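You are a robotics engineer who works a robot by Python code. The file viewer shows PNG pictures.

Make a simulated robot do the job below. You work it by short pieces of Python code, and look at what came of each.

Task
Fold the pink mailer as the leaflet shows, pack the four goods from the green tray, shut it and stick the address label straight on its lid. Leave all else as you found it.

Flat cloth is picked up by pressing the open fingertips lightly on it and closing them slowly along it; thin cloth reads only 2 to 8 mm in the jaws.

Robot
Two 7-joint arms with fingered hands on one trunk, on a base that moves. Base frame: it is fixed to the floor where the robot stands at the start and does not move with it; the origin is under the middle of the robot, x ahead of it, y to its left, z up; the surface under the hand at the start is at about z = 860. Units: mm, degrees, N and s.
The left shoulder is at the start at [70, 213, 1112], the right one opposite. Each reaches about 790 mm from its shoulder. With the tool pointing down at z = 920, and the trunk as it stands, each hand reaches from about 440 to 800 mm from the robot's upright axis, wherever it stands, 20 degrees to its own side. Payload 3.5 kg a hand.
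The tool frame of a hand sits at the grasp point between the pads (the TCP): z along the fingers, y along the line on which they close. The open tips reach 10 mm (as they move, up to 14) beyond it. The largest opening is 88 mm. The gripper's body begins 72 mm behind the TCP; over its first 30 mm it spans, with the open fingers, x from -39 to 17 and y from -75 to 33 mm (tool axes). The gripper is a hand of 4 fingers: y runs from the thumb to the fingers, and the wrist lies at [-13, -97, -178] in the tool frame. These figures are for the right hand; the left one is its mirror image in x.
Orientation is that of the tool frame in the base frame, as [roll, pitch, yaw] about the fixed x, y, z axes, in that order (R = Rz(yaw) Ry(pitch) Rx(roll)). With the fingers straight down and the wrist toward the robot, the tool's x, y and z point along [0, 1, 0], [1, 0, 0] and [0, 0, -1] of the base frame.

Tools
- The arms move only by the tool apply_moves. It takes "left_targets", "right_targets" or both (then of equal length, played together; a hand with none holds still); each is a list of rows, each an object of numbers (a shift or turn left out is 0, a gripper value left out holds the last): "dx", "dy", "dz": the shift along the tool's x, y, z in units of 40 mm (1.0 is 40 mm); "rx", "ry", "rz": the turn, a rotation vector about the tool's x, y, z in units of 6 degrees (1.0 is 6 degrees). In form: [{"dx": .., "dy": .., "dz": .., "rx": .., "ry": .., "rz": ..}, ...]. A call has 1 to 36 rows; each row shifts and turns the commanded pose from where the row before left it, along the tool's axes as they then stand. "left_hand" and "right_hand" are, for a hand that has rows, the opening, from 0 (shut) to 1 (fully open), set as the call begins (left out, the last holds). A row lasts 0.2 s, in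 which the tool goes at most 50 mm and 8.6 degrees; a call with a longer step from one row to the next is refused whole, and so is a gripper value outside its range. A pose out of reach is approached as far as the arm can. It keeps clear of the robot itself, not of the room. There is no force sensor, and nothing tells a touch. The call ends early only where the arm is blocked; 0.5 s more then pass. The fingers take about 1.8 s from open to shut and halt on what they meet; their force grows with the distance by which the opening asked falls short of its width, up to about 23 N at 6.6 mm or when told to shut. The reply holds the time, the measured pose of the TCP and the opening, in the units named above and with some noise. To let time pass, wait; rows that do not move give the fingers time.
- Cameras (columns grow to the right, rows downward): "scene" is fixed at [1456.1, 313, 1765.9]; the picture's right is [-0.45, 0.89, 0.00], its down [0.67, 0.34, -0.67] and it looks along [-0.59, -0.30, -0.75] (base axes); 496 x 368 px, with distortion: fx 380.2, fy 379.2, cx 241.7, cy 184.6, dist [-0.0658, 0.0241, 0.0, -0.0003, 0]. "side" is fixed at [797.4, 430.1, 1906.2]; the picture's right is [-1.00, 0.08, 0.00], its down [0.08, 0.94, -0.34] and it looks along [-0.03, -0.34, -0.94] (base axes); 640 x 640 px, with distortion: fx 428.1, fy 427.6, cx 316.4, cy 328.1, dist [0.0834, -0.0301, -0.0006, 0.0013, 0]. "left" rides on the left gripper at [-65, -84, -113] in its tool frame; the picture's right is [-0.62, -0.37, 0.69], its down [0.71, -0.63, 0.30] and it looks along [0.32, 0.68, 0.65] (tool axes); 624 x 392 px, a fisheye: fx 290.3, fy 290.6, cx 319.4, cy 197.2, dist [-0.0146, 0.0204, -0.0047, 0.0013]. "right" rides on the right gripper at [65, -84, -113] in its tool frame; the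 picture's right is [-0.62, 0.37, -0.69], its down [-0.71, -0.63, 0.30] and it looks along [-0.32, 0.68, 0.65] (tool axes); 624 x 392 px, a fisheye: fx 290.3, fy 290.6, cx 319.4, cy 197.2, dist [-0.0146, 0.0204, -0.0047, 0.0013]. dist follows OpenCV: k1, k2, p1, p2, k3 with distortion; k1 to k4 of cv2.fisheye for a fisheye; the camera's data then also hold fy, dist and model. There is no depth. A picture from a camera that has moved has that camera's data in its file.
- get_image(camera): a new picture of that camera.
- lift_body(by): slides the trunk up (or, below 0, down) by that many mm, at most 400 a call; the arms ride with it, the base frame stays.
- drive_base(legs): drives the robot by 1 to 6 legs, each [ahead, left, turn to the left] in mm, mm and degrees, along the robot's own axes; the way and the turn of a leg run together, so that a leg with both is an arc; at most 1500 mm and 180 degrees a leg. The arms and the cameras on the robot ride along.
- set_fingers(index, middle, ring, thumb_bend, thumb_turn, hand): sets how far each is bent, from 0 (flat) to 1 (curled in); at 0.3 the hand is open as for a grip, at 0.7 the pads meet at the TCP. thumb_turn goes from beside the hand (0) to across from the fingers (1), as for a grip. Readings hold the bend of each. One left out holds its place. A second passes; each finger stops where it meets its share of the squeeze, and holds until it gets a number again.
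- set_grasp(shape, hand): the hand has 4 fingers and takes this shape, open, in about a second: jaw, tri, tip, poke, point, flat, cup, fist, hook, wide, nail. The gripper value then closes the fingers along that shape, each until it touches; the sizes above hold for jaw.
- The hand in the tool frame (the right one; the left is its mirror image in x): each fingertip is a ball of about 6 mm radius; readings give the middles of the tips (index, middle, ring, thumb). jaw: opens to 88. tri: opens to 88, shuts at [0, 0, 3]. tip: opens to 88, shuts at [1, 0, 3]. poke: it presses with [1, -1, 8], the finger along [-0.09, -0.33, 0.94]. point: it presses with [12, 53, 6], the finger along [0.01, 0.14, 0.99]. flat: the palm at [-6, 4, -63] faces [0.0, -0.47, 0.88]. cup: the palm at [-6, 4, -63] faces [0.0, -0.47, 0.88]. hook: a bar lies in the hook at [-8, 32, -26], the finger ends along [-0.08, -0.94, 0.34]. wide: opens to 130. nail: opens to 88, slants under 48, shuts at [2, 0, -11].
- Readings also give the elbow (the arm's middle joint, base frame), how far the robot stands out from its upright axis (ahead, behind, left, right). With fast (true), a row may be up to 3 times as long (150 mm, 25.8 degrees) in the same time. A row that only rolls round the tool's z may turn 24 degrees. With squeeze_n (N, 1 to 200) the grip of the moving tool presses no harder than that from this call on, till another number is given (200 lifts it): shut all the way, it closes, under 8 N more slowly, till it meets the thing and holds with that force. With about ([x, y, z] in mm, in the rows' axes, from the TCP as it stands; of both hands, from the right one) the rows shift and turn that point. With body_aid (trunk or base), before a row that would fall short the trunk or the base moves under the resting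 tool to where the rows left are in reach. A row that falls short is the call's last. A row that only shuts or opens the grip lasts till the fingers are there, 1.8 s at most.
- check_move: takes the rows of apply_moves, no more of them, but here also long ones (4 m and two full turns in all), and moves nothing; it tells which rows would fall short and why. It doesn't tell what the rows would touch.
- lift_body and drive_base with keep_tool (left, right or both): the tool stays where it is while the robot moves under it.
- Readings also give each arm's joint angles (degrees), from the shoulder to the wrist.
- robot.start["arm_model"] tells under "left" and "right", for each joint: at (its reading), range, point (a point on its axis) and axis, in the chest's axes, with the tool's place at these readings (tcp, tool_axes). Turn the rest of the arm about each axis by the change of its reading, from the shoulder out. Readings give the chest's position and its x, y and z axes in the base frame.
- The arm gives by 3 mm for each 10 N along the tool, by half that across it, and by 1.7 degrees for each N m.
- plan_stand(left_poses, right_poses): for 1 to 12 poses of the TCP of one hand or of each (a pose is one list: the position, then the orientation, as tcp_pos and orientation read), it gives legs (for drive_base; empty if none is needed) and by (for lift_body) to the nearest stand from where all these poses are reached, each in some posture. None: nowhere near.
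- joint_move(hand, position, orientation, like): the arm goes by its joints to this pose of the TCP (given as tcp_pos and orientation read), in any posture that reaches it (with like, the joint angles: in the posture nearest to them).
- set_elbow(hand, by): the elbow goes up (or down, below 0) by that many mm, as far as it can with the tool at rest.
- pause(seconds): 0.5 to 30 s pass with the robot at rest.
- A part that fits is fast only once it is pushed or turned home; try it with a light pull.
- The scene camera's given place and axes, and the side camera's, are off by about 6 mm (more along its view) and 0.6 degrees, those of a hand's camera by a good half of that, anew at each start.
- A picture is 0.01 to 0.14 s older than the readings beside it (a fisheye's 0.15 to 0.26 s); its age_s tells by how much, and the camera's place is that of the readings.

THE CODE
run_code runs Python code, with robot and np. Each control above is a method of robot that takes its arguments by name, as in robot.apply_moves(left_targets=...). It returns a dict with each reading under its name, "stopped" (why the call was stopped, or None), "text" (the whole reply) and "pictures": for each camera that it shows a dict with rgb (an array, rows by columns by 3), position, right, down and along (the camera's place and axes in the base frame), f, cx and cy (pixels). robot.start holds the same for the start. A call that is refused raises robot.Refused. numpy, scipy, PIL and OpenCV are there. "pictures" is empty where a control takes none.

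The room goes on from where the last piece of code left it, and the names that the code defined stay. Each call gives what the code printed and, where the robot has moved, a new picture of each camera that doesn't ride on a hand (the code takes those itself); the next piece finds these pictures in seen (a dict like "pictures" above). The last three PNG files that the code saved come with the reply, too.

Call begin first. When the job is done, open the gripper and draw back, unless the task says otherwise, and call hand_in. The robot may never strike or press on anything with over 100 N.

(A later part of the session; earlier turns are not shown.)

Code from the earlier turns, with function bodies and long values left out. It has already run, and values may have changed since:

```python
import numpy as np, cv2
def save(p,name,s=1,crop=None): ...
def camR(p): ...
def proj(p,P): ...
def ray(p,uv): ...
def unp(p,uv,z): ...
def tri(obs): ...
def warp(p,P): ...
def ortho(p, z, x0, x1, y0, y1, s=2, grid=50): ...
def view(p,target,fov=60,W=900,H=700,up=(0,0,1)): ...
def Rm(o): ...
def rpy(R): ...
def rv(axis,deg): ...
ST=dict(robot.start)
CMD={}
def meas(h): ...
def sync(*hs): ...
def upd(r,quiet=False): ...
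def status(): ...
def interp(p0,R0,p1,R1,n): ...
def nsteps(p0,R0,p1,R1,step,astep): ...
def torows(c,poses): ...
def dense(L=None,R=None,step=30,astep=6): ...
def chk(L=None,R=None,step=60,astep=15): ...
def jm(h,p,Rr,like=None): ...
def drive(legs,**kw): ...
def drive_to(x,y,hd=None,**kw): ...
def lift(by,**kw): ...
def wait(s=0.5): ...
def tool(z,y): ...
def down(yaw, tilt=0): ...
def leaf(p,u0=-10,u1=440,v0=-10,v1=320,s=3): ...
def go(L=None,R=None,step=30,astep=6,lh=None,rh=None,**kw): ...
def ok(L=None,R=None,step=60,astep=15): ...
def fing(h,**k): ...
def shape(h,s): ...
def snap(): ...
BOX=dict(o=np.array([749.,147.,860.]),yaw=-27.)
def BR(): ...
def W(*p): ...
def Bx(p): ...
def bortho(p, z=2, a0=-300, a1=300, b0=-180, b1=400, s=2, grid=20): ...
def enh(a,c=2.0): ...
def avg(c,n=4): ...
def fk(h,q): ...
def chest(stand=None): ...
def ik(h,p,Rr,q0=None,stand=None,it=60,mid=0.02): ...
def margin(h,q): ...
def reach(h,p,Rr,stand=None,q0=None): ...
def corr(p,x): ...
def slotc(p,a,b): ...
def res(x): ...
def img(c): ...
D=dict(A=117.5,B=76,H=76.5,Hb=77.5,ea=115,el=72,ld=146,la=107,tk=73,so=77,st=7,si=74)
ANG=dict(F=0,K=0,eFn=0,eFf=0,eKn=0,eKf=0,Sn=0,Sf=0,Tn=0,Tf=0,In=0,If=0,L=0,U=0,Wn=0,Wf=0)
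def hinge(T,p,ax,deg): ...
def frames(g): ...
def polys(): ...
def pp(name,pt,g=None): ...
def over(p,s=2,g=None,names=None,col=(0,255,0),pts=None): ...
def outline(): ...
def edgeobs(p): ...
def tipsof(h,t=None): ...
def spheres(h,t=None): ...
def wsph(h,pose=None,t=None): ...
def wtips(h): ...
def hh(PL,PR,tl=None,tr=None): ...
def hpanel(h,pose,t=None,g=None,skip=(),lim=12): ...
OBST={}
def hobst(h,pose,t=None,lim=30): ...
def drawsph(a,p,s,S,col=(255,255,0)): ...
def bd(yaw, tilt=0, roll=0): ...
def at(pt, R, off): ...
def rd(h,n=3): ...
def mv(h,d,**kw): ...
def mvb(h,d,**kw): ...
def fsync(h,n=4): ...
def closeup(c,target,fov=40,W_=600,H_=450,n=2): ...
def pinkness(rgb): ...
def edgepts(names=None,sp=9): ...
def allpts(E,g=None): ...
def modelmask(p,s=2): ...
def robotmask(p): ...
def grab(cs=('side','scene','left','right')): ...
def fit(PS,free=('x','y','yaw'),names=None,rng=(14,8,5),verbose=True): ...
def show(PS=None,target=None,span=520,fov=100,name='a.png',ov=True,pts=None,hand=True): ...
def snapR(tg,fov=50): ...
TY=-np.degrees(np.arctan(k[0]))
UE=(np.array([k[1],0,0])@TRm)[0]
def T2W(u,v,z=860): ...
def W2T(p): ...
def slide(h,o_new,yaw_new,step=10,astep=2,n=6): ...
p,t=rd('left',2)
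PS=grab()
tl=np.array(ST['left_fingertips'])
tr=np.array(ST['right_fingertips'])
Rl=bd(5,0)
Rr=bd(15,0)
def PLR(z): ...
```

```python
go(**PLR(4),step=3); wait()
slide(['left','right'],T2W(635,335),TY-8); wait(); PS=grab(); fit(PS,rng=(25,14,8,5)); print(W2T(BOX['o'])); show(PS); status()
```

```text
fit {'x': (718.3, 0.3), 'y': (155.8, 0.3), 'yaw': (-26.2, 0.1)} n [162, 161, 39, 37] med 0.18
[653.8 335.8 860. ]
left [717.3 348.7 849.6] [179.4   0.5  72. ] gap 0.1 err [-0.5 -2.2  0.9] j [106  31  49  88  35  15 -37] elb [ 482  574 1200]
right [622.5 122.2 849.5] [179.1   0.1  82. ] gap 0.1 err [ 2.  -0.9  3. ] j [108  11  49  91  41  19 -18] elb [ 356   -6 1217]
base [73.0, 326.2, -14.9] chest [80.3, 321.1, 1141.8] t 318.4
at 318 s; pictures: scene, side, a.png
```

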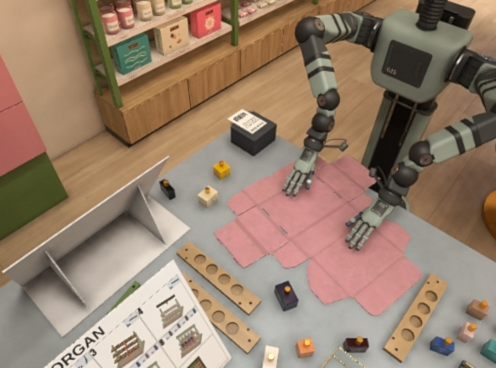

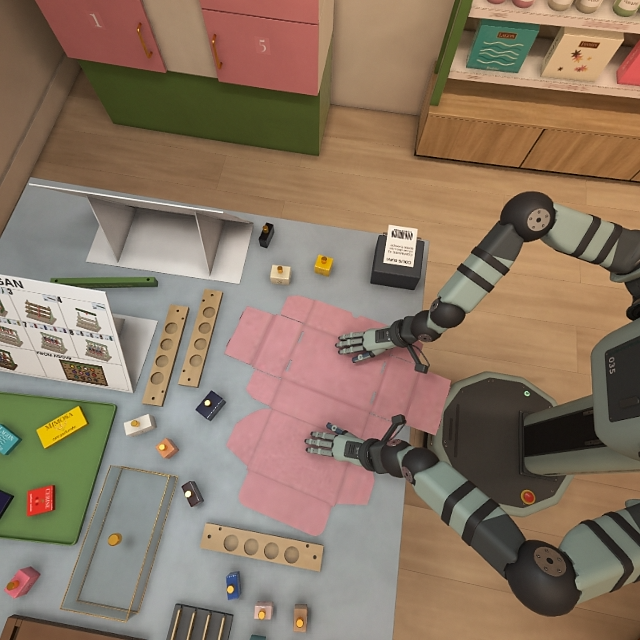

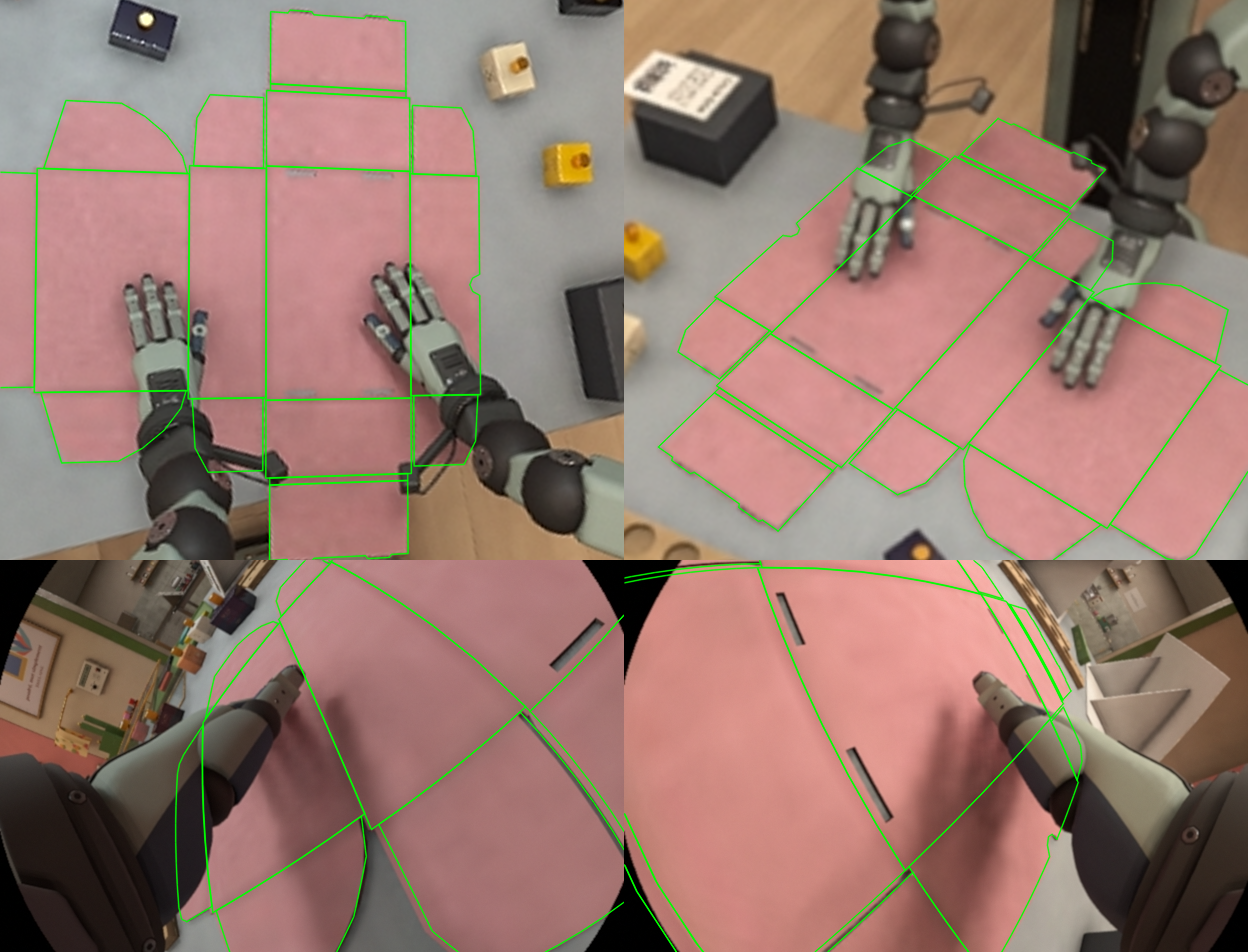

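```python
def drag(du,dv,dyaw,g=2.0,gr=2.0):
    o0=BOX['o'].copy(); y0=BOX['yaw']; t=W2T(o0)
    r=slide(['left','right'],T2W(t[0]+du*g,t[1]+dv*g),y0+dyaw*gr)
    BOX['o']=T2W(t[0]+du,t[1]+dv); BOX['yaw']=y0+dyaw
    wait(); PS=grab(); fit(PS,rng=(35,25,14,8,5)); print(W2T(BOX['o']),'tips',W2T(wtips('left')[1]),W2T(wtips('right')[1])); return PS
PS=drag(-30,0,5); show(PS)
```

```text
fit {'x': (697.1, 0.3), 'y': (162.8, 0.2), 'yaw': (-24.2, 0.1)} n [164, 171, 59, 52] med 0.25
[631.5 337.1 860. ] tips [597.4 532.4 866.1] [606.8 282.3 866.7]
at 322 s; pictures: scene, side, a.png
```

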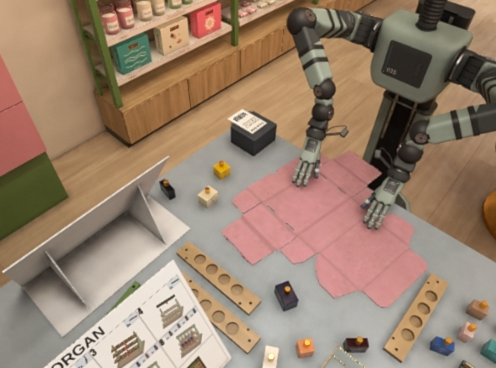

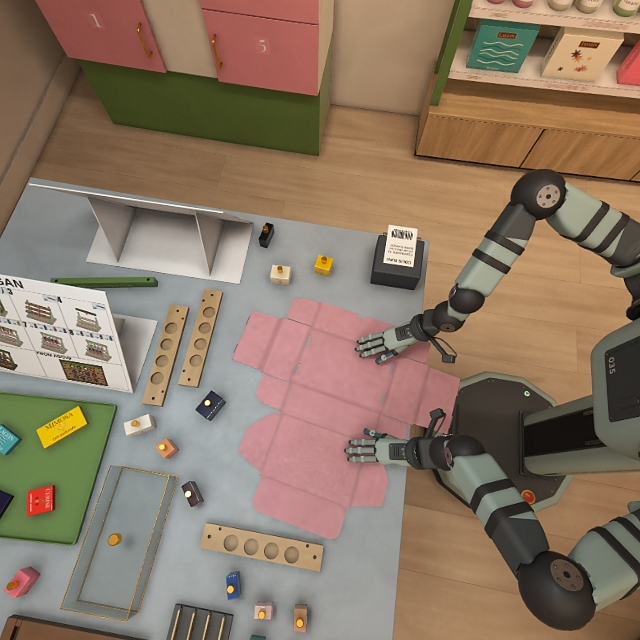

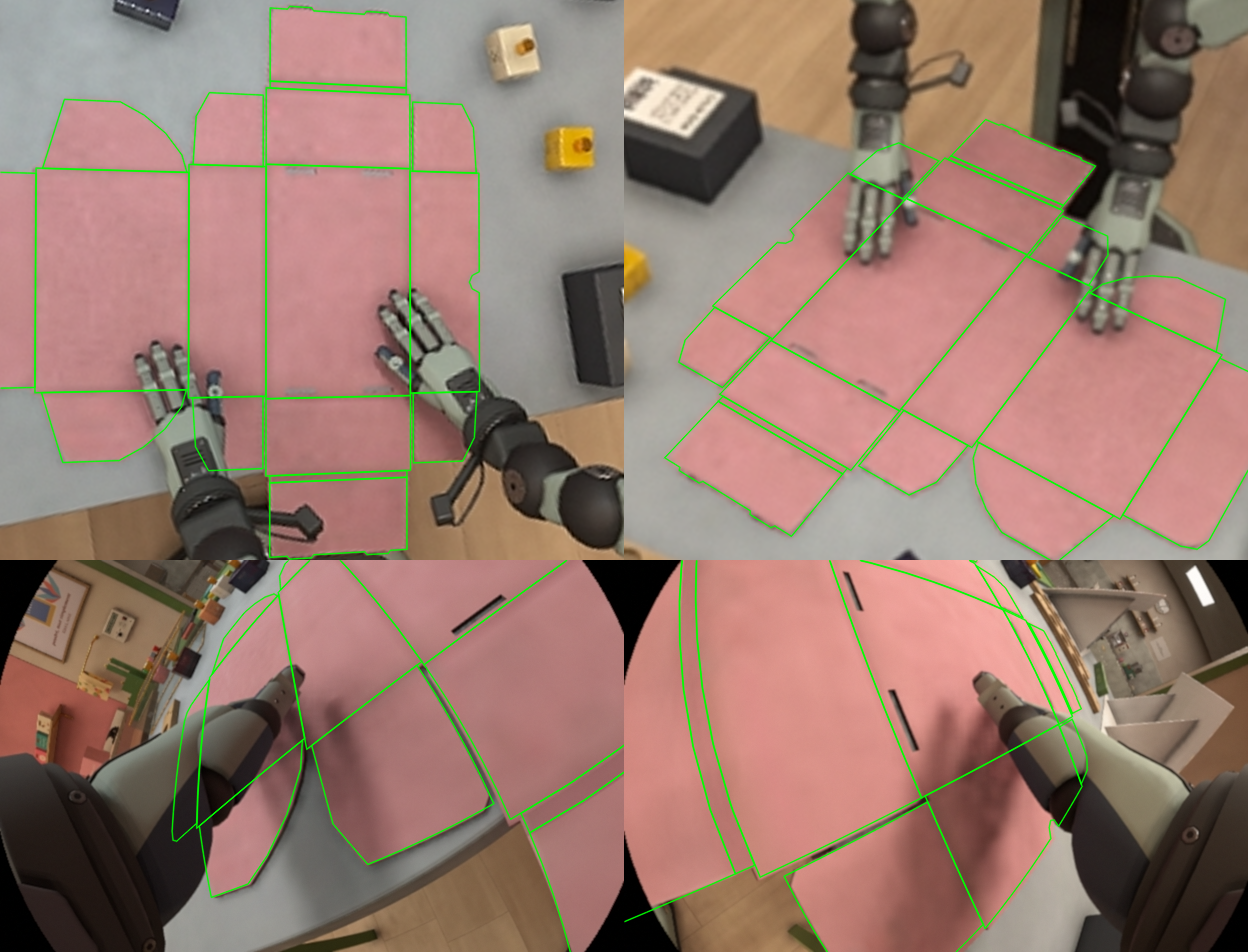

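```python
go(L=(CMD['left'][0]+[0,0,90],None),R=(CMD['right'][0]+[0,0,90],None))
b=T2W(90,340); drive_to(b[0],b[1],TY); wait(1); fsync('left'); fsync('right')
tl=np.array(ST['left_fingertips']); tr=np.array(ST['right_fingertips'])
Rl=bd(0,0); Rr=bd(0,0)
def PLR(z,a=200): return dict(L=at((a,105,z),Rl,tl[1]),R=at((a,-105,z),Rr,tr[1]))
print(hh(*PLR(10).values()),hobst('left',PLR(7)['L']),hobst('right',PLR(7)['R']))
print(ok(**PLR(90)),ok(**PLR(7)))
```

```text
base [177.9, 301.6, -15.2]
12.26829048560753 {'table': (1.0, 17)} {'table': (1.0, 17)}
True True
at 331 s; pictures: scene, side
```

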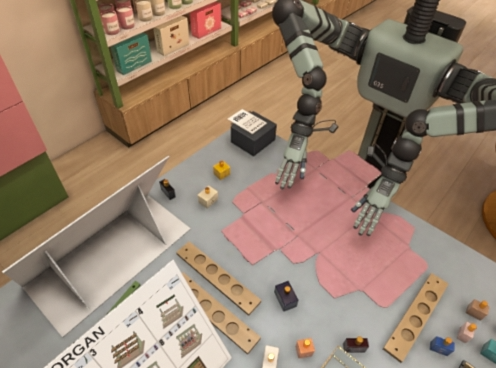

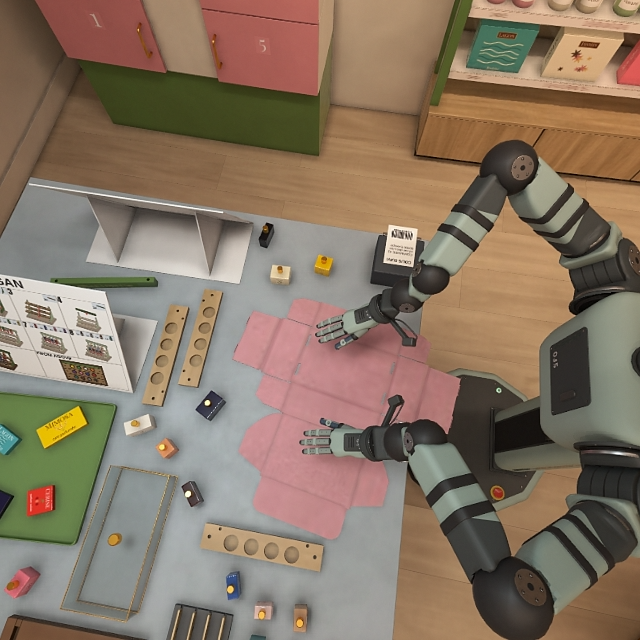

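```python
Rl=bd(-5,-3); Rr=bd(5,-3)
def PLR(z,d=0): return dict(L=at((174+24+d,245,z),Rl,tl[1]),R=at((187+20+d,-108,z),Rr,tr[1]))
print(hh(*PLR(10).values()),hobst('left',PLR(7)['L'],lim=50),hobst('right',PLR(7)['R'],lim=50))
assert ok(**PLR(90)) and ok(**PLR(7))
go(**PLR(80),step=40); go(**PLR(16)); go(**PLR(5.5),step=3); wait()
print([Bx(wtips(h))[:3] for h in('left','right')])
go(**PLR(5.5,-22),step=5); wait(); PS=grab(); fit(PS); print(W2T(BOX['o']),[Bx(wtips(h))[:3] for h in('left','right')])
PS=drag(-30,0,3,1,1); show(PS)
```

```text
186.03729523098386 {'navy': (47.3, 17), 'table': (1.0, 17)} {'cream': (33.7, 26), 'table': (1.0, 17)}
[array([[188.4, 226.1,   9.8],
       [197.4, 243.9,   4.2],
       [191.8, 262. ,   8.8]]), array([[ 198.6,  -90.7,   12.7],
       [ 207.3, -109. ,    5.1],
       [ 203.3, -127.8,   12.6]])]
fit {'x': (693.8, 0.3), 'y': (163.1, 0.3), 'yaw': (-23.9, 0.1)} n [152, 132, 24, 24] med 0.28
[628.3 336.6 860. ] [array([[170.1, 225.3,   9.6],
       [179.1, 242.6,   5.6],
       [173.8, 261.2,   8.7]]), array([[ 180.8,  -89.5,   12.1],
       [ 190.7, -108.1,    7.3],
       [ 185.3, -126.6,   12. ]])]
fit {'x': (668.9, 0.4), 'y': (166.8, 0.3), 'yaw': (-19.8, 0.1)} n [152, 124, 24, 25] med 0.29
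[603.3 333.7 860. ] tips [801.1 560.  867.7] [775.9 208.1 868. ]
at 340 s; pictures: scene, side, a.png
```

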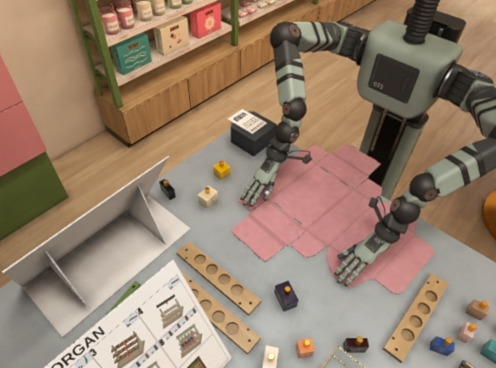

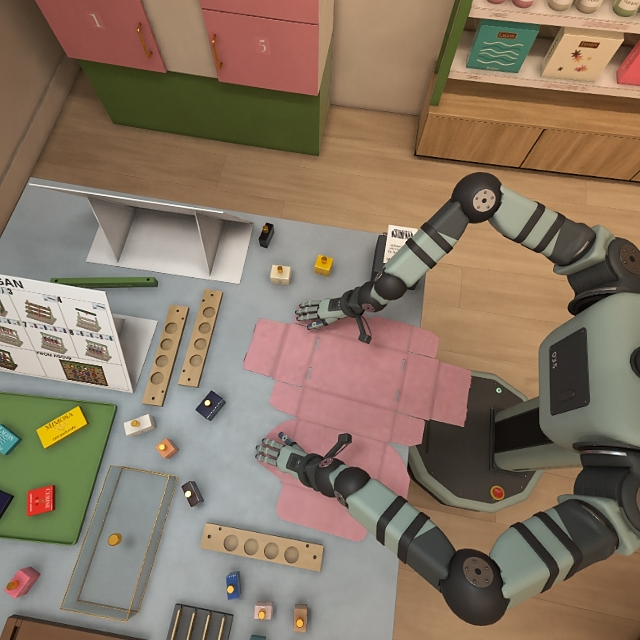

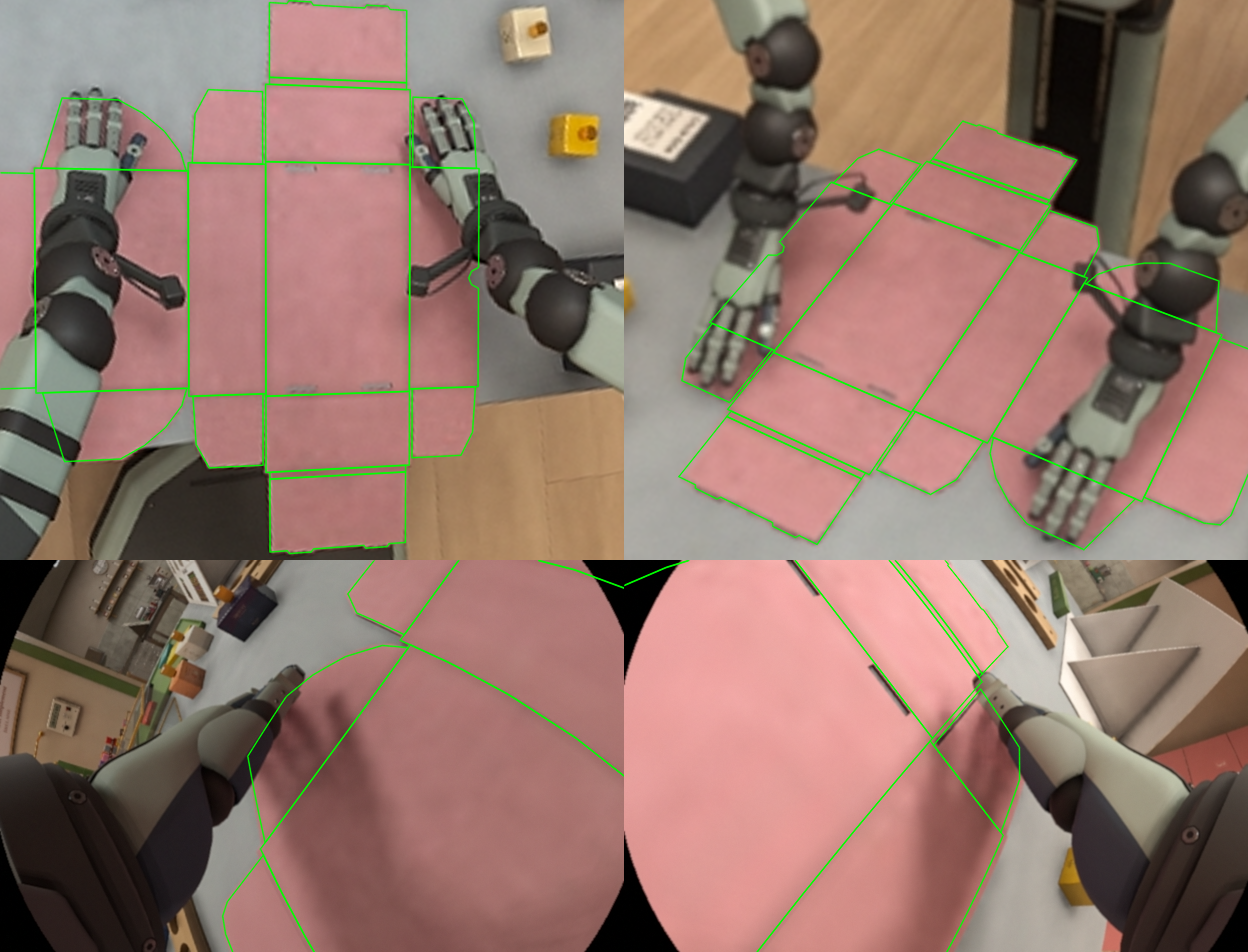

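```python
def rehook():
    global Rl,Rr
    Rl=bd(-5,-3); Rr=bd(5,-3)
    go(L=(CMD['left'][0]+[0,0,15],None),R=(CMD['right'][0]+[0,0,15],None)); go(**PLR(18,-5)); go(**PLR(4.5,-5),step=4); go(**PLR(4.5,-18),step=5); wait()
rehook()
PS=drag(-28,0,2.5,1,1)
rehook(); t=W2T(BOX['o'])
PS=drag(546-t[0],0,TY-BOX['yaw'],1,1); show(PS)
```

```text
fit {'x': (642.4, 0.3), 'y': (172.9, 0.3), 'yaw': (-17.0, 0.1)} n [154, 125, 26, 24] med 0.27
[576.1 332.8 860. ] tips [764.7 570.9 866.7] [761.  218.3 868.2]
fit {'x': (615.2, 0.4), 'y': (179.1, 0.3), 'yaw': (-14.6, 0.1)} n [153, 120, 24, 24] med 0.34
[548.2 331.8 860. ] tips [725.5 575.7 867.4] [738.4 224.2 867.9]
at 356 s; pictures: scene, side, a.png
```

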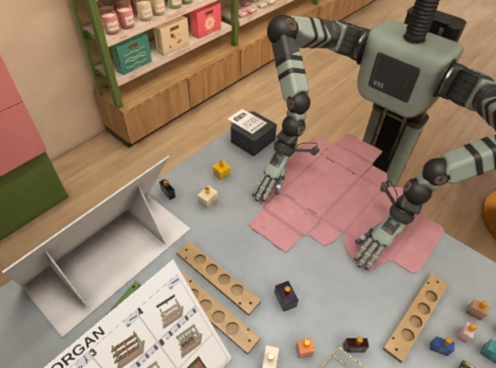

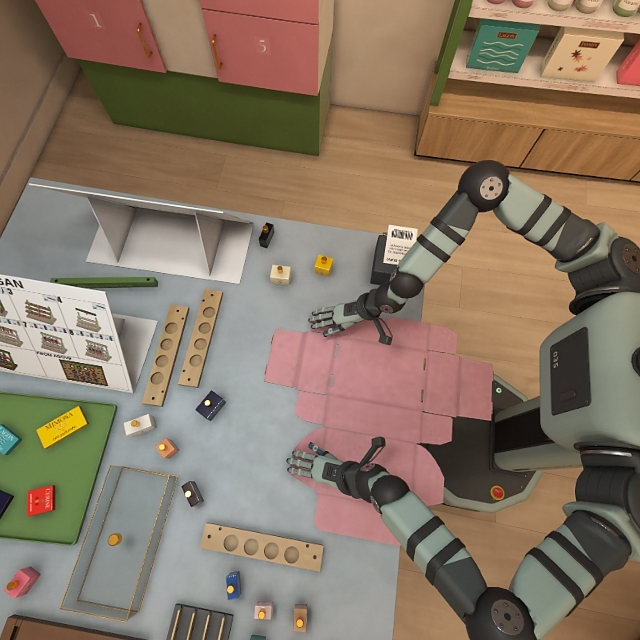

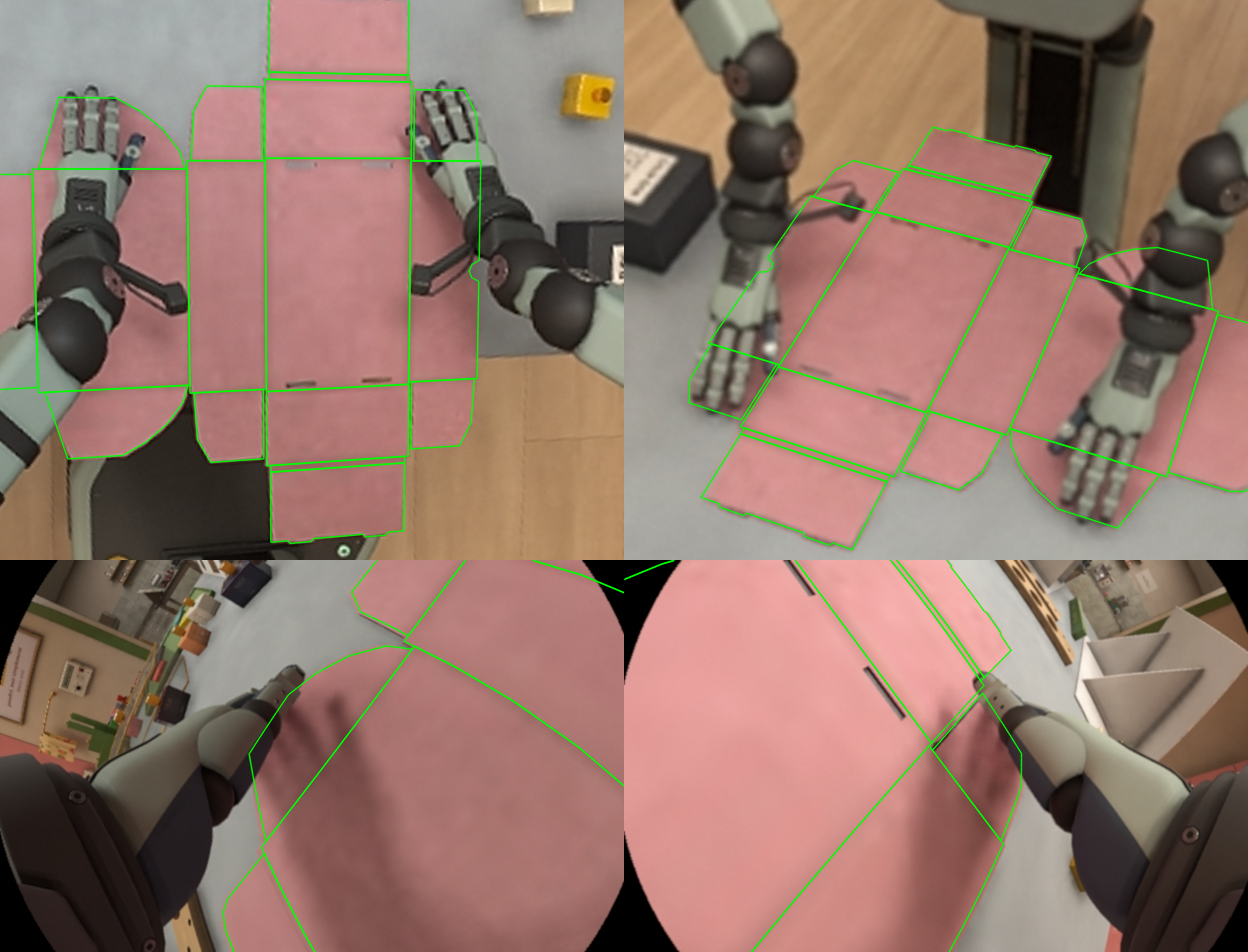

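```python
go(L=(CMD['left'][0]+[0,0,100],None),R=(CMD['right'][0]+[0,0,100],None))
def arcF(th,a,rho=55,off=7.5):
    t=np.radians(th); return np.array([a,-76-rho*np.cos(t)-off*np.sin(t),1+rho*np.sin(t)-off*np.cos(t)])
def stand(u,v,hd=0,z=None):
    b=T2W(u,v); return (b[0],b[1],TY+hd,z or ST['chest position'][2])
Rr=bd(55,22); Rl=bd(-40,0)
TL=at((30,25,5),Rl,tl[1])
path=[at((-130,-175,-14),Rr,tr[1]),at(arcF(-8,-117),Rr,tr[1]),at(arcF(20,-115),Rr,tr[1]),at(arcF(60,-95),Rr,tr[1]),at(arcF(100,-85),bd(55,15),tr[1]),at(arcF(130,-85),bd(55,10),tr[1])]
for u,v in((0,330),(-60,330),(-120,330),(-100,280),(-160,280)):
    st=stand(u,v); print(u,v,int(reach('left',*TL,st)[0]),[int(reach('right',*T,st)[0]) for T in path])
for T in path: print(round(hh(TL,T)),hobst('right',T))
```

```text
0 330 35 [23, 21, 17, 15, 12, 12]
-60 330 47 [33, 32, 28, 27, 25, 25]
-120 330 40 [45, 44, 41, 41, 40, 40]
-100 280 49 [37, 37, 34, 34, 34, 36]
-160 280 40 [51, 52, 49, 49, 50, 51]
209 {'table': (-17.1, 17)}
164 {'table': (-17.2, 17)}
159 {'table': (9.7, 17)}
133 {}
99 {}
75 {}
at 357 s; pictures: scene, side
```

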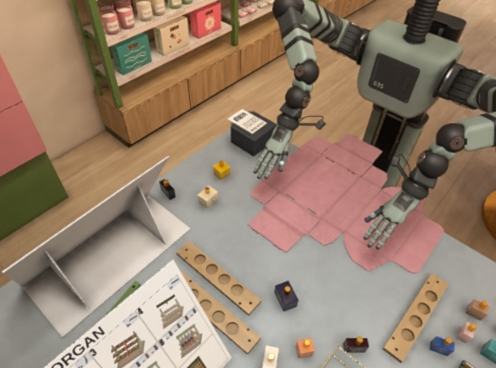

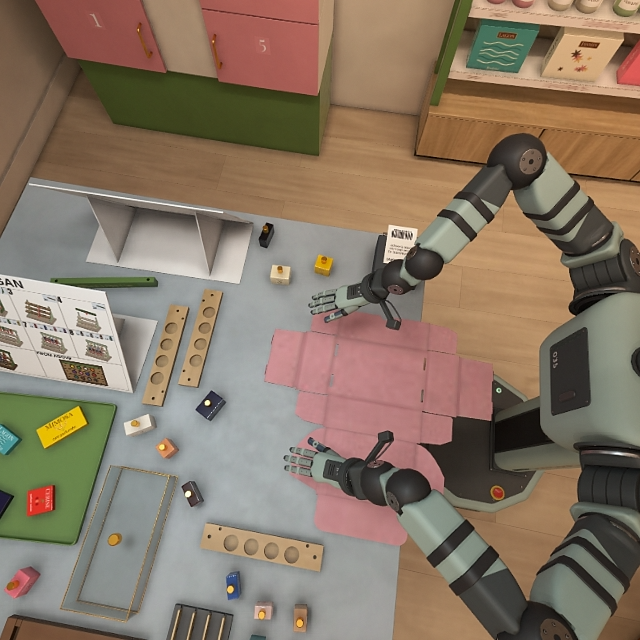

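```python
lib9=r'''
def hobst(h,pose,t=None,lim=30):
    S=wsph(h,pose,t); out={}
    for n,(x,y,yaw,hx,hy,zt) in OBST.items():
        Y=(S[:,:3]-[x,y,0])@rv([0,0,1],yaw)
        d=np.linalg.norm(np.c_[np.maximum(np.abs(Y[:,0])-hx,0),np.maximum(np.abs(Y[:,1])-hy,0),np.maximum(Y[:,2]-zt,0)],axis=1)-S[:,3]
        if d.min()<(lim if n!='table' else 10): out[n]=(round(float(d.min()),1),int(d.argmin()))
    return out
def G(**k): return {**ANG,**k}
'''
open('lib9.py','w').write(lib9); exec(lib9)
c=T2W(UE+577,555); OBST['table']=(c[0],c[1],TY,577,635,860)
b=T2W(-110,320); drive_to(b[0],b[1],TY); wait(1); fsync('left'); fsync('right')
fing('right',index=0,middle=0,ring=0,thumb_bend=0.3,thumb_turn=1); wait(2); tr=np.array(ST['right_fingertips']); print(tr)
pth=[(0,(-135,-190,-16),22),(0,(-117,-130,-16),22),(20,arcF(20,-115),22),(60,arcF(60,-95),22),(100,arcF(100,-85),15),(130,arcF(130,-85),10)]
for th_,pt,ti in pth:
    T=at(pt,bd(55,ti),tr[1]); print(th_,round(hh(TL,T)),hobst('right',T),hpanel('right',T,g=G(F=th_)),hpanel('left',TL,g=G(F=th_)))
go(L=[at((30,25,100),Rl,tl[1]),at((30,25,15),Rl,tl[1])],step=40); go(L=at((30,25,3),Rl,tl[1]),step=4)
go(R=[at((-135,-200,110),Rr,tr[1]),at((-135,-200,-16),Rr,tr[1])],step=30); go(R=at((-117,-130,-16),Rr,tr[1]),step=10); wait(); 
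PS=grab(); fit(PS); show(PS,pts=wtips('right')); print(Bx(wtips('right')))
```

```text
base [-23.2, 336.0, -14.8]
[[ 10.5  81.8 -22.5]
 [ -9.3  88.3 -16.7]
 [-27.5  82.2 -20.7]
 [  0.6 -50.    1.4]]
0 226 {} {} {'base': (-1.1, 17)}
0 166 {'table': (6.6, 26)} {'F': (1.0, 24), 'eFn': (-5.9, 6)} {'base': (-1.1, 17)}
20 160 {} {'F': (1.4, 25), 'eFn': (-3.9, 7)} {'base': (-1.1, 17)}
60 133 {} {'F': (-3.8, 8), 'eFn': (-4.0, 8)} {'base': (-1.1, 17)}
100 99 {} {'F': (-2.7, 8), 'eFn': (3.9, 8)} {'base': (-1.1, 17)}
130 75 {} {'F': (0.4, 8), 'eFn': (5.5, 8)} {'base': (-1.1, 17)}
fit {'x': (615.0, 0.3), 'y': (178.7, 0.2), 'yaw': (-14.6, 0.1)} n [177, 171, 37, 65] med 0.3
[[-139.  -124.7  -14.1]
 [-118.8 -126.2  -15.4]
 [-107.3 -145.7  -15.7]
 [-195.8 -223.5  -85.5]]
at 378 s; pictures: scene, side, a.png
```

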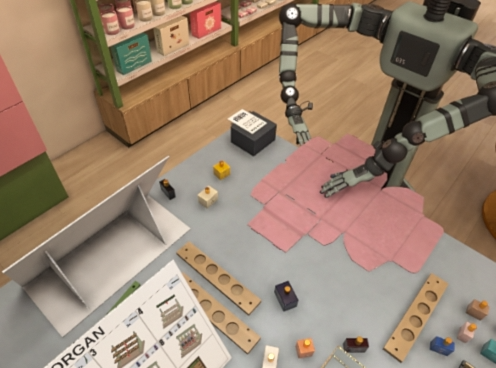

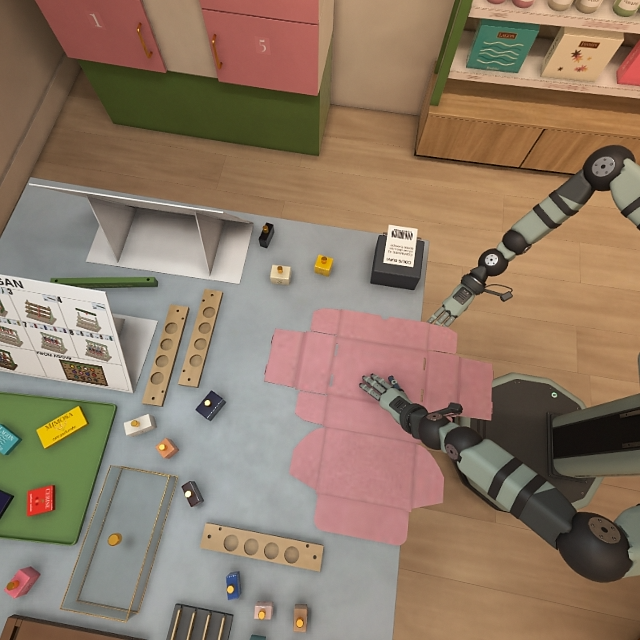

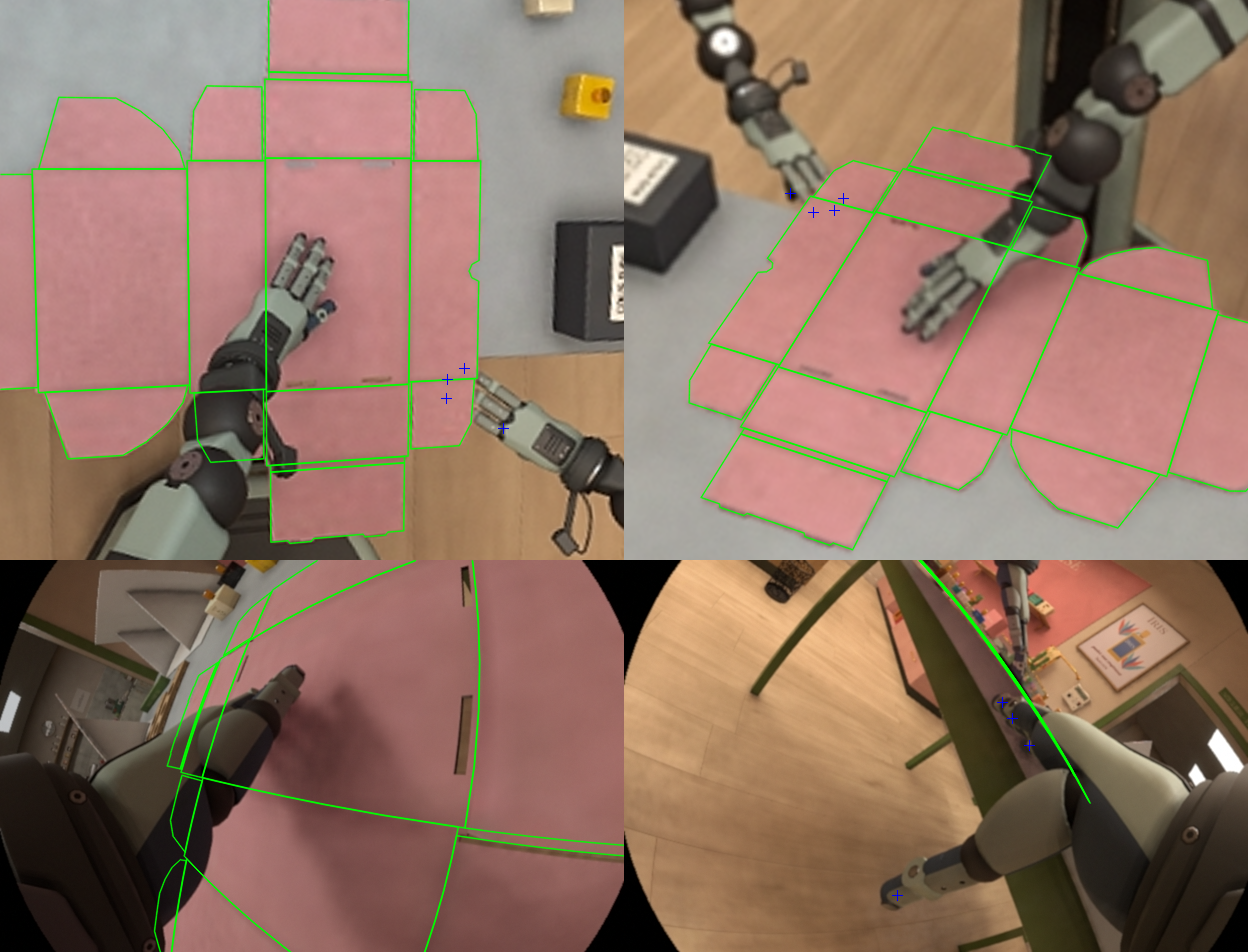

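```python
wp=[at(arcF(t_,a_),bd(55,ti),tr[1]) for t_,a_,ti in((0,-115,22),(15,-113,22),(30,-105,22),(45,-92,22),(60,-88,22))]
go(R=wp,step=6); wait(); ANG['F']=62
PS=grab(); fit(PS,('x','y','yaw','F','eFn','eFf')); show(PS,pts=wtips('right')); print(Bx(wtips('right')),ST['right_fingertips']); status()
```

```text
fit {'x': (618.9, 0.5), 'y': (177.7, 0.3), 'yaw': (-14.2, 0.1), 'F': (67.8, 3.1), 'eFn': (5.8, 3.2), 'eFf': (-1.1, 3.1)} n [127, 121, 12, 31] med 0.34
[[-113.1 -107.9   41.6]
 [ -93.3 -107.4   42.6]
 [ -83.4 -125.8   43.7]
 [-172.4 -203.3  -25.4]] [[7.3, 78.7, -19.4], [-8.5, 90.2, -15.8], [-27.3, 82.0, -20.2], [0.0, -50.2, 1.2]]
left [594.5 259.8 856.3] [177.7  -0.3  35.7] gap 0.0 err [ 3.  -3.1  9.1] j [104  24  52  80  23  -4 -66] elb [ 392  552 1181]
right [437.1  52.9 854.4] [158.2   0.1 130.1] gap 116.0 err [-1.5  0.5 -1.9] j [108  52  34 105 -12  -7 -93] elb [ 117 -154 1174]
base [-23.2, 336.0, -14.9] chest [-21.4, 334.1, 1133.5] t 382.3
at 383 s; pictures: scene, side, a.png
```

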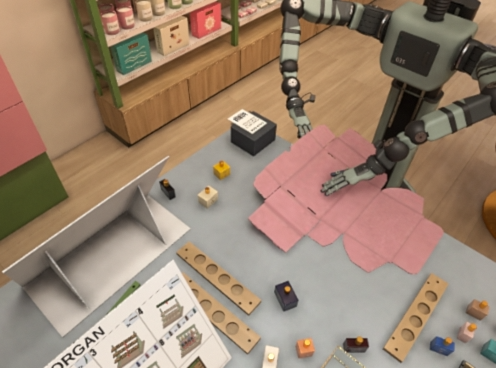

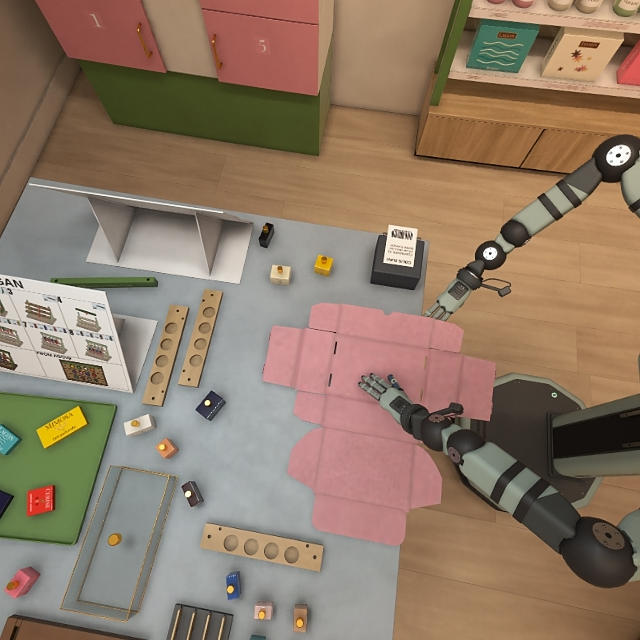

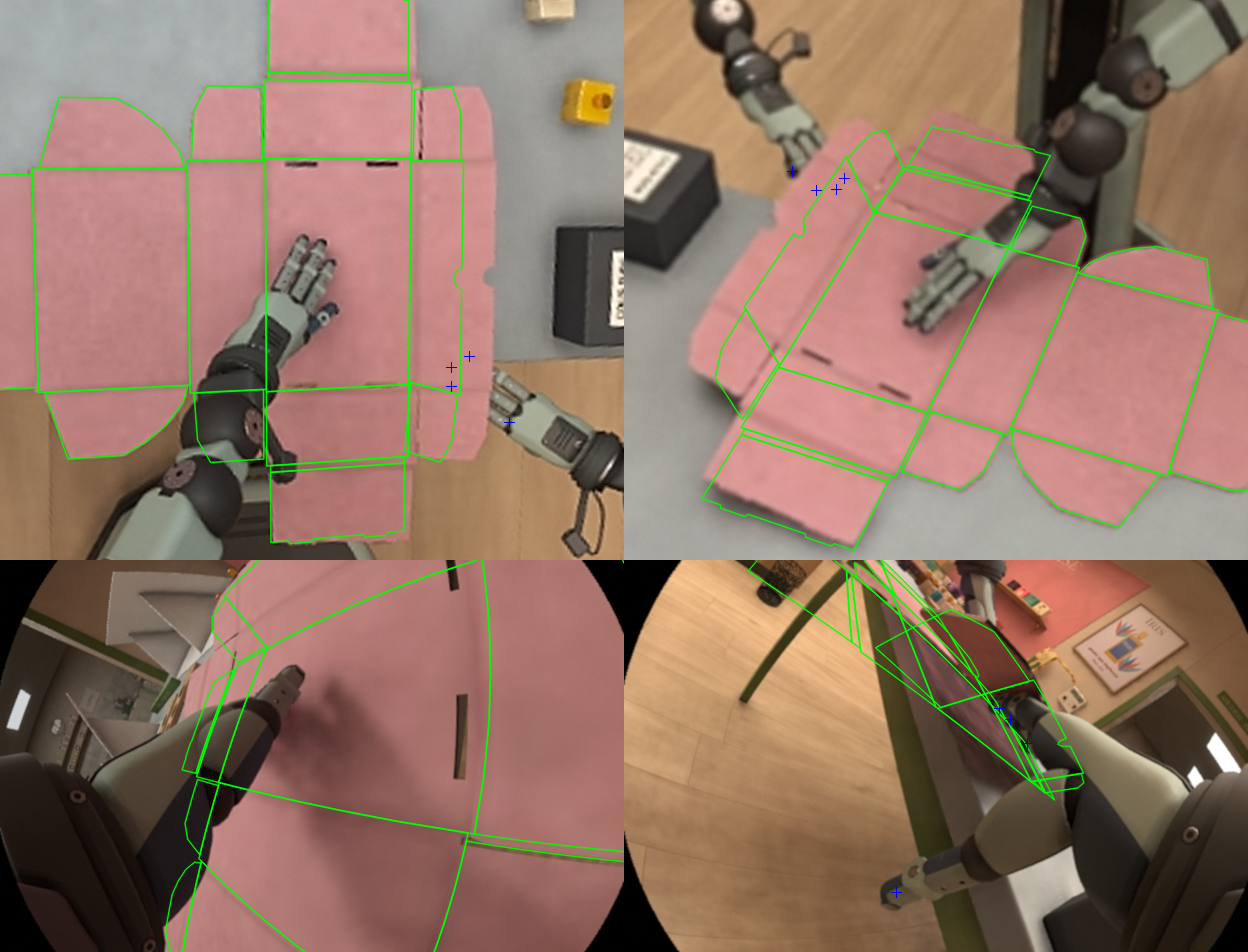

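```python
lib10=r'''
ANG.setdefault('rK',0); ANG.setdefault('rF',0); ANG.setdefault('pn',0); ANG.setdefault('pf',0)
def frames(g):
    d=D; z=1; I=np.eye(4)
    I=hinge(I,[0,d['B'],0],[-1,0,0],g['rK']); I=hinge(I,[0,-d['B'],0],[1,0,0],g['rF'])
    I=hinge(I,[-d['A'],0,0],[0,-1,0],g['pn']); I=hinge(I,[d['A'],0,0],[0,1,0],g['pf'])
    F={'base':I}
    F['F']=hinge(I,[0,-d['B'],z],[-1,0,0],g['F']); F['K']=hinge(I,[0,d['B'],z],[1,0,0],g['K'])
    F['L']=hinge(F['K'],[0,d['B']+d['Hb'],z],[1,0,0],g['L']); F['U']=hinge(F['L'],[0,d['B']+d['Hb']+d['ld'],z],[1,0,0],g['U'])
    for n,s in(('n',-1),('f',1)):
        ax=[0,-s,0]
        F['eF'+n]=hinge(F['F'],[s*d['ea'],0,z],ax,g['eF'+n]); F['eK'+n]=hinge(F['K'],[s*d['ea'],0,z],ax,g['eK'+n])
        F['W'+n]=hinge(F['L'],[s*d['la'],0,z],ax,g['W'+n])
        F['S'+n]=hinge(I,[s*d['A'],0,z],ax,g['S'+n]); F['T'+n]=hinge(F['S'+n],[s*(d['A']+d['so']),0,z],ax,g['T'+n])
        F['I'+n]=hinge(F['T'+n],[s*(d['A']+d['so']+d['st']),0,z],ax,g['I'+n])
    return F
'''
open('lib10.py','w').write(lib10); exec(lib10)
ANG.update(F=25,rK=9,K=9,eFn=0,eFf=0)
fit(PS,('x','y','yaw','F','rK','K'),rng=(25,14,8,5)); show(PS,pts=wtips('right')); save(PS['right'],'b.png',2); print(ST['left_fingertips'],Bx(wtips('left')))
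```

```text
fit {'x': (619.4, 0.3), 'y': (177.6, 0.3), 'yaw': (-14.2, 0.1), 'F': (14.3, 1.3), 'rK': (13.8, 0.3), 'K': (13.8, 0.4)} n [176, 169, 21, 41] med 0.28
[[-10.1, 80.5, -20.1], [8.6, 90.1, -16.2], [26.8, 81.6, -20.1], [-34.0, 47.4, -39.7]] [[ 10.   14.4  19.6]
 [ 29.5  22.5  16.1]
 [ 34.6  42.   19.8]
 [-31.3  17.9  37.7]]
at 383 s; pictures: a.png, b.png
```

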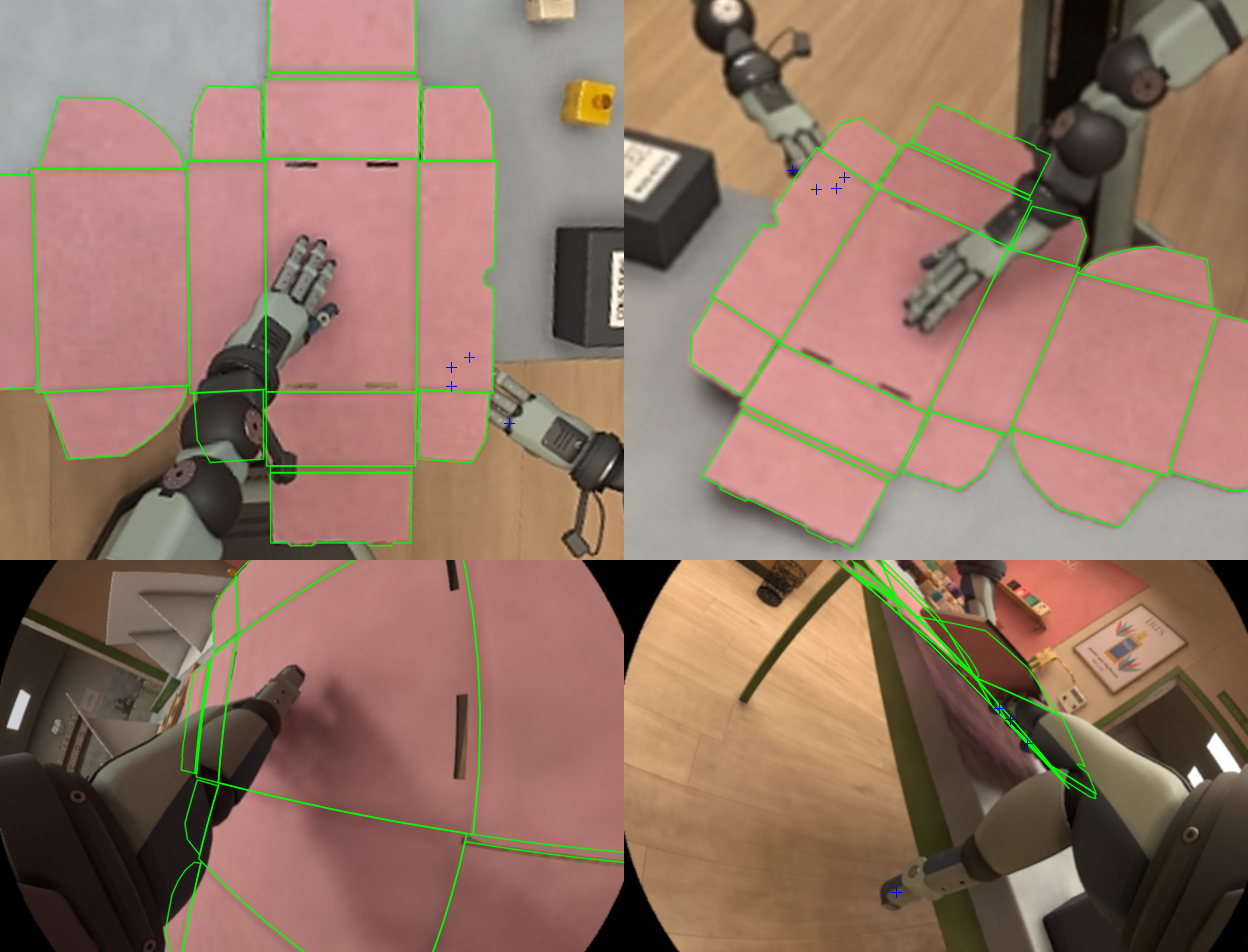

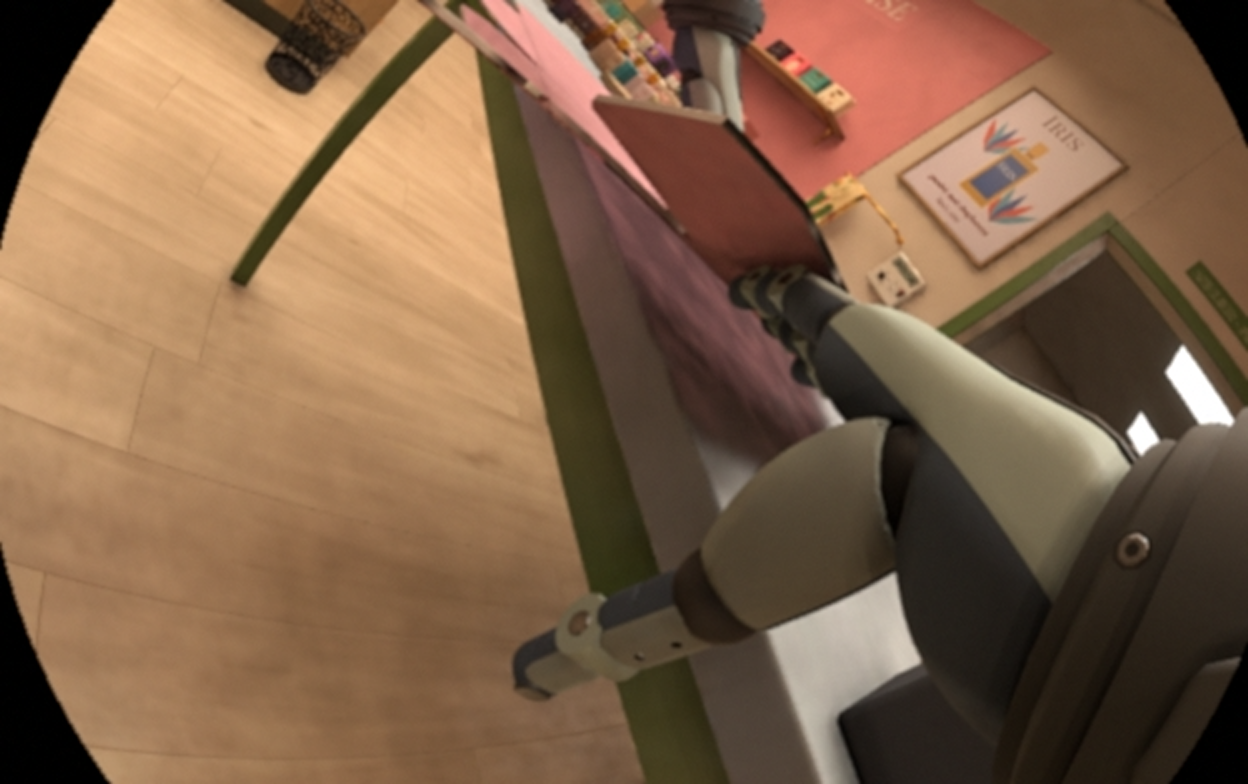

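```python
go(R=[at(arcF(t_,a_),bd(55,22),tr[1]) for t_,a_ in((45,-95),(30,-108),(15,-115))]+[at((-117,-138,-16),bd(55,22),tr[1])],step=8); wait()
ANG.update(F=3,rK=0,K=0); PS=grab(); fit(PS,('x','y','yaw','F','K'))
go(L=at((30,25,25),Rl,tl[1])); go(L=at((-10,-42,25),Rl,tl[1])); go(L=at((-10,-42,0),Rl,tl[1]),step=4); wait(); status()
TL=CMD['left']
for th_ in(60,100,120,130): print(th_,hpanel('left',TL,g=G(F=th_)),hh(TL,at(arcF(th_,-88,63),bd(55,15),tr[1])))
wp=[at(arcF(t_,a_,63),bd(55,ti),tr[1]) for t_,a_,ti in((0,-115,22),(15,-113,22),(30,-105,22))]
go(R=wp,step=6); wait(); ANG['F']=32
PS=grab(); fit(PS,('x','y','yaw','F','rK','K'),rng=(25,14,8,5)); show(PS,pts=wtips('right')); status()
```

```text
fit {'x': (613.5, 0.3), 'y': (182.4, 0.3), 'yaw': (-17.1, 0.1), 'F': (3.4, 0.3), 'K': (0.3, 0.1)} n [177, 177, 32, 103] med 0.27
left [533.2 210.5 845.3] [179.2  -0.2  35.3] gap 0.0 err [ 0.8 -1.9  1.1] j [105  18  53  88  26   6 -57] elb [ 389  517 1190]
right [408.1  32.3 800.3] [156.7   0.6 130.8] gap 117.4 err [-0.6  2.   4.9] j [  99   54   31  101  -21   -9 -100] elb [ 110 -160 1140]
base [-23.2, 336.0, -14.9] chest [-21.1, 335.3, 1133.6] t 390.8
60 {'base': (-3.8, 17)} 58.5146893598063
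100 {'base': (-3.8, 17)} 34.79584041606728
120 {'base': (-3.8, 17), 'F': (3.5, 4)} 16.830418152274177
130 {'base': (-3.8, 17), 'F': (-6.4, 3)} 6.1878999169082896
fit {'x': (617.5, 0.3), 'y': (183.0, 0.2), 'yaw': (-17.0, 0.1), 'F': (24.3, 0.9), 'rK': (0.2, 0.2), 'K': (0.3, 0.3)} n [181, 170, 33, 59] med 0.25
left [534.9 208.8 848.7] [178.6  -0.3  35.8] gap 80.6 err [ 2.5 -3.6  4.5] j [104  19  54  88  26   7 -58] elb [ 391  518 1189]
right [407.   45.8 835.5] [158.1  -0.1 128. ] gap 115.6 err [-1.2 -0.1 -1.9] j [105  58  34 110 -12  -3 -98] elb [  93 -162 1160]
base [-23.2, 336.0, -14.8] chest [-20.6, 335.9, 1137.5] t 394.1
at 394 s; pictures: scene, side, a.png
```

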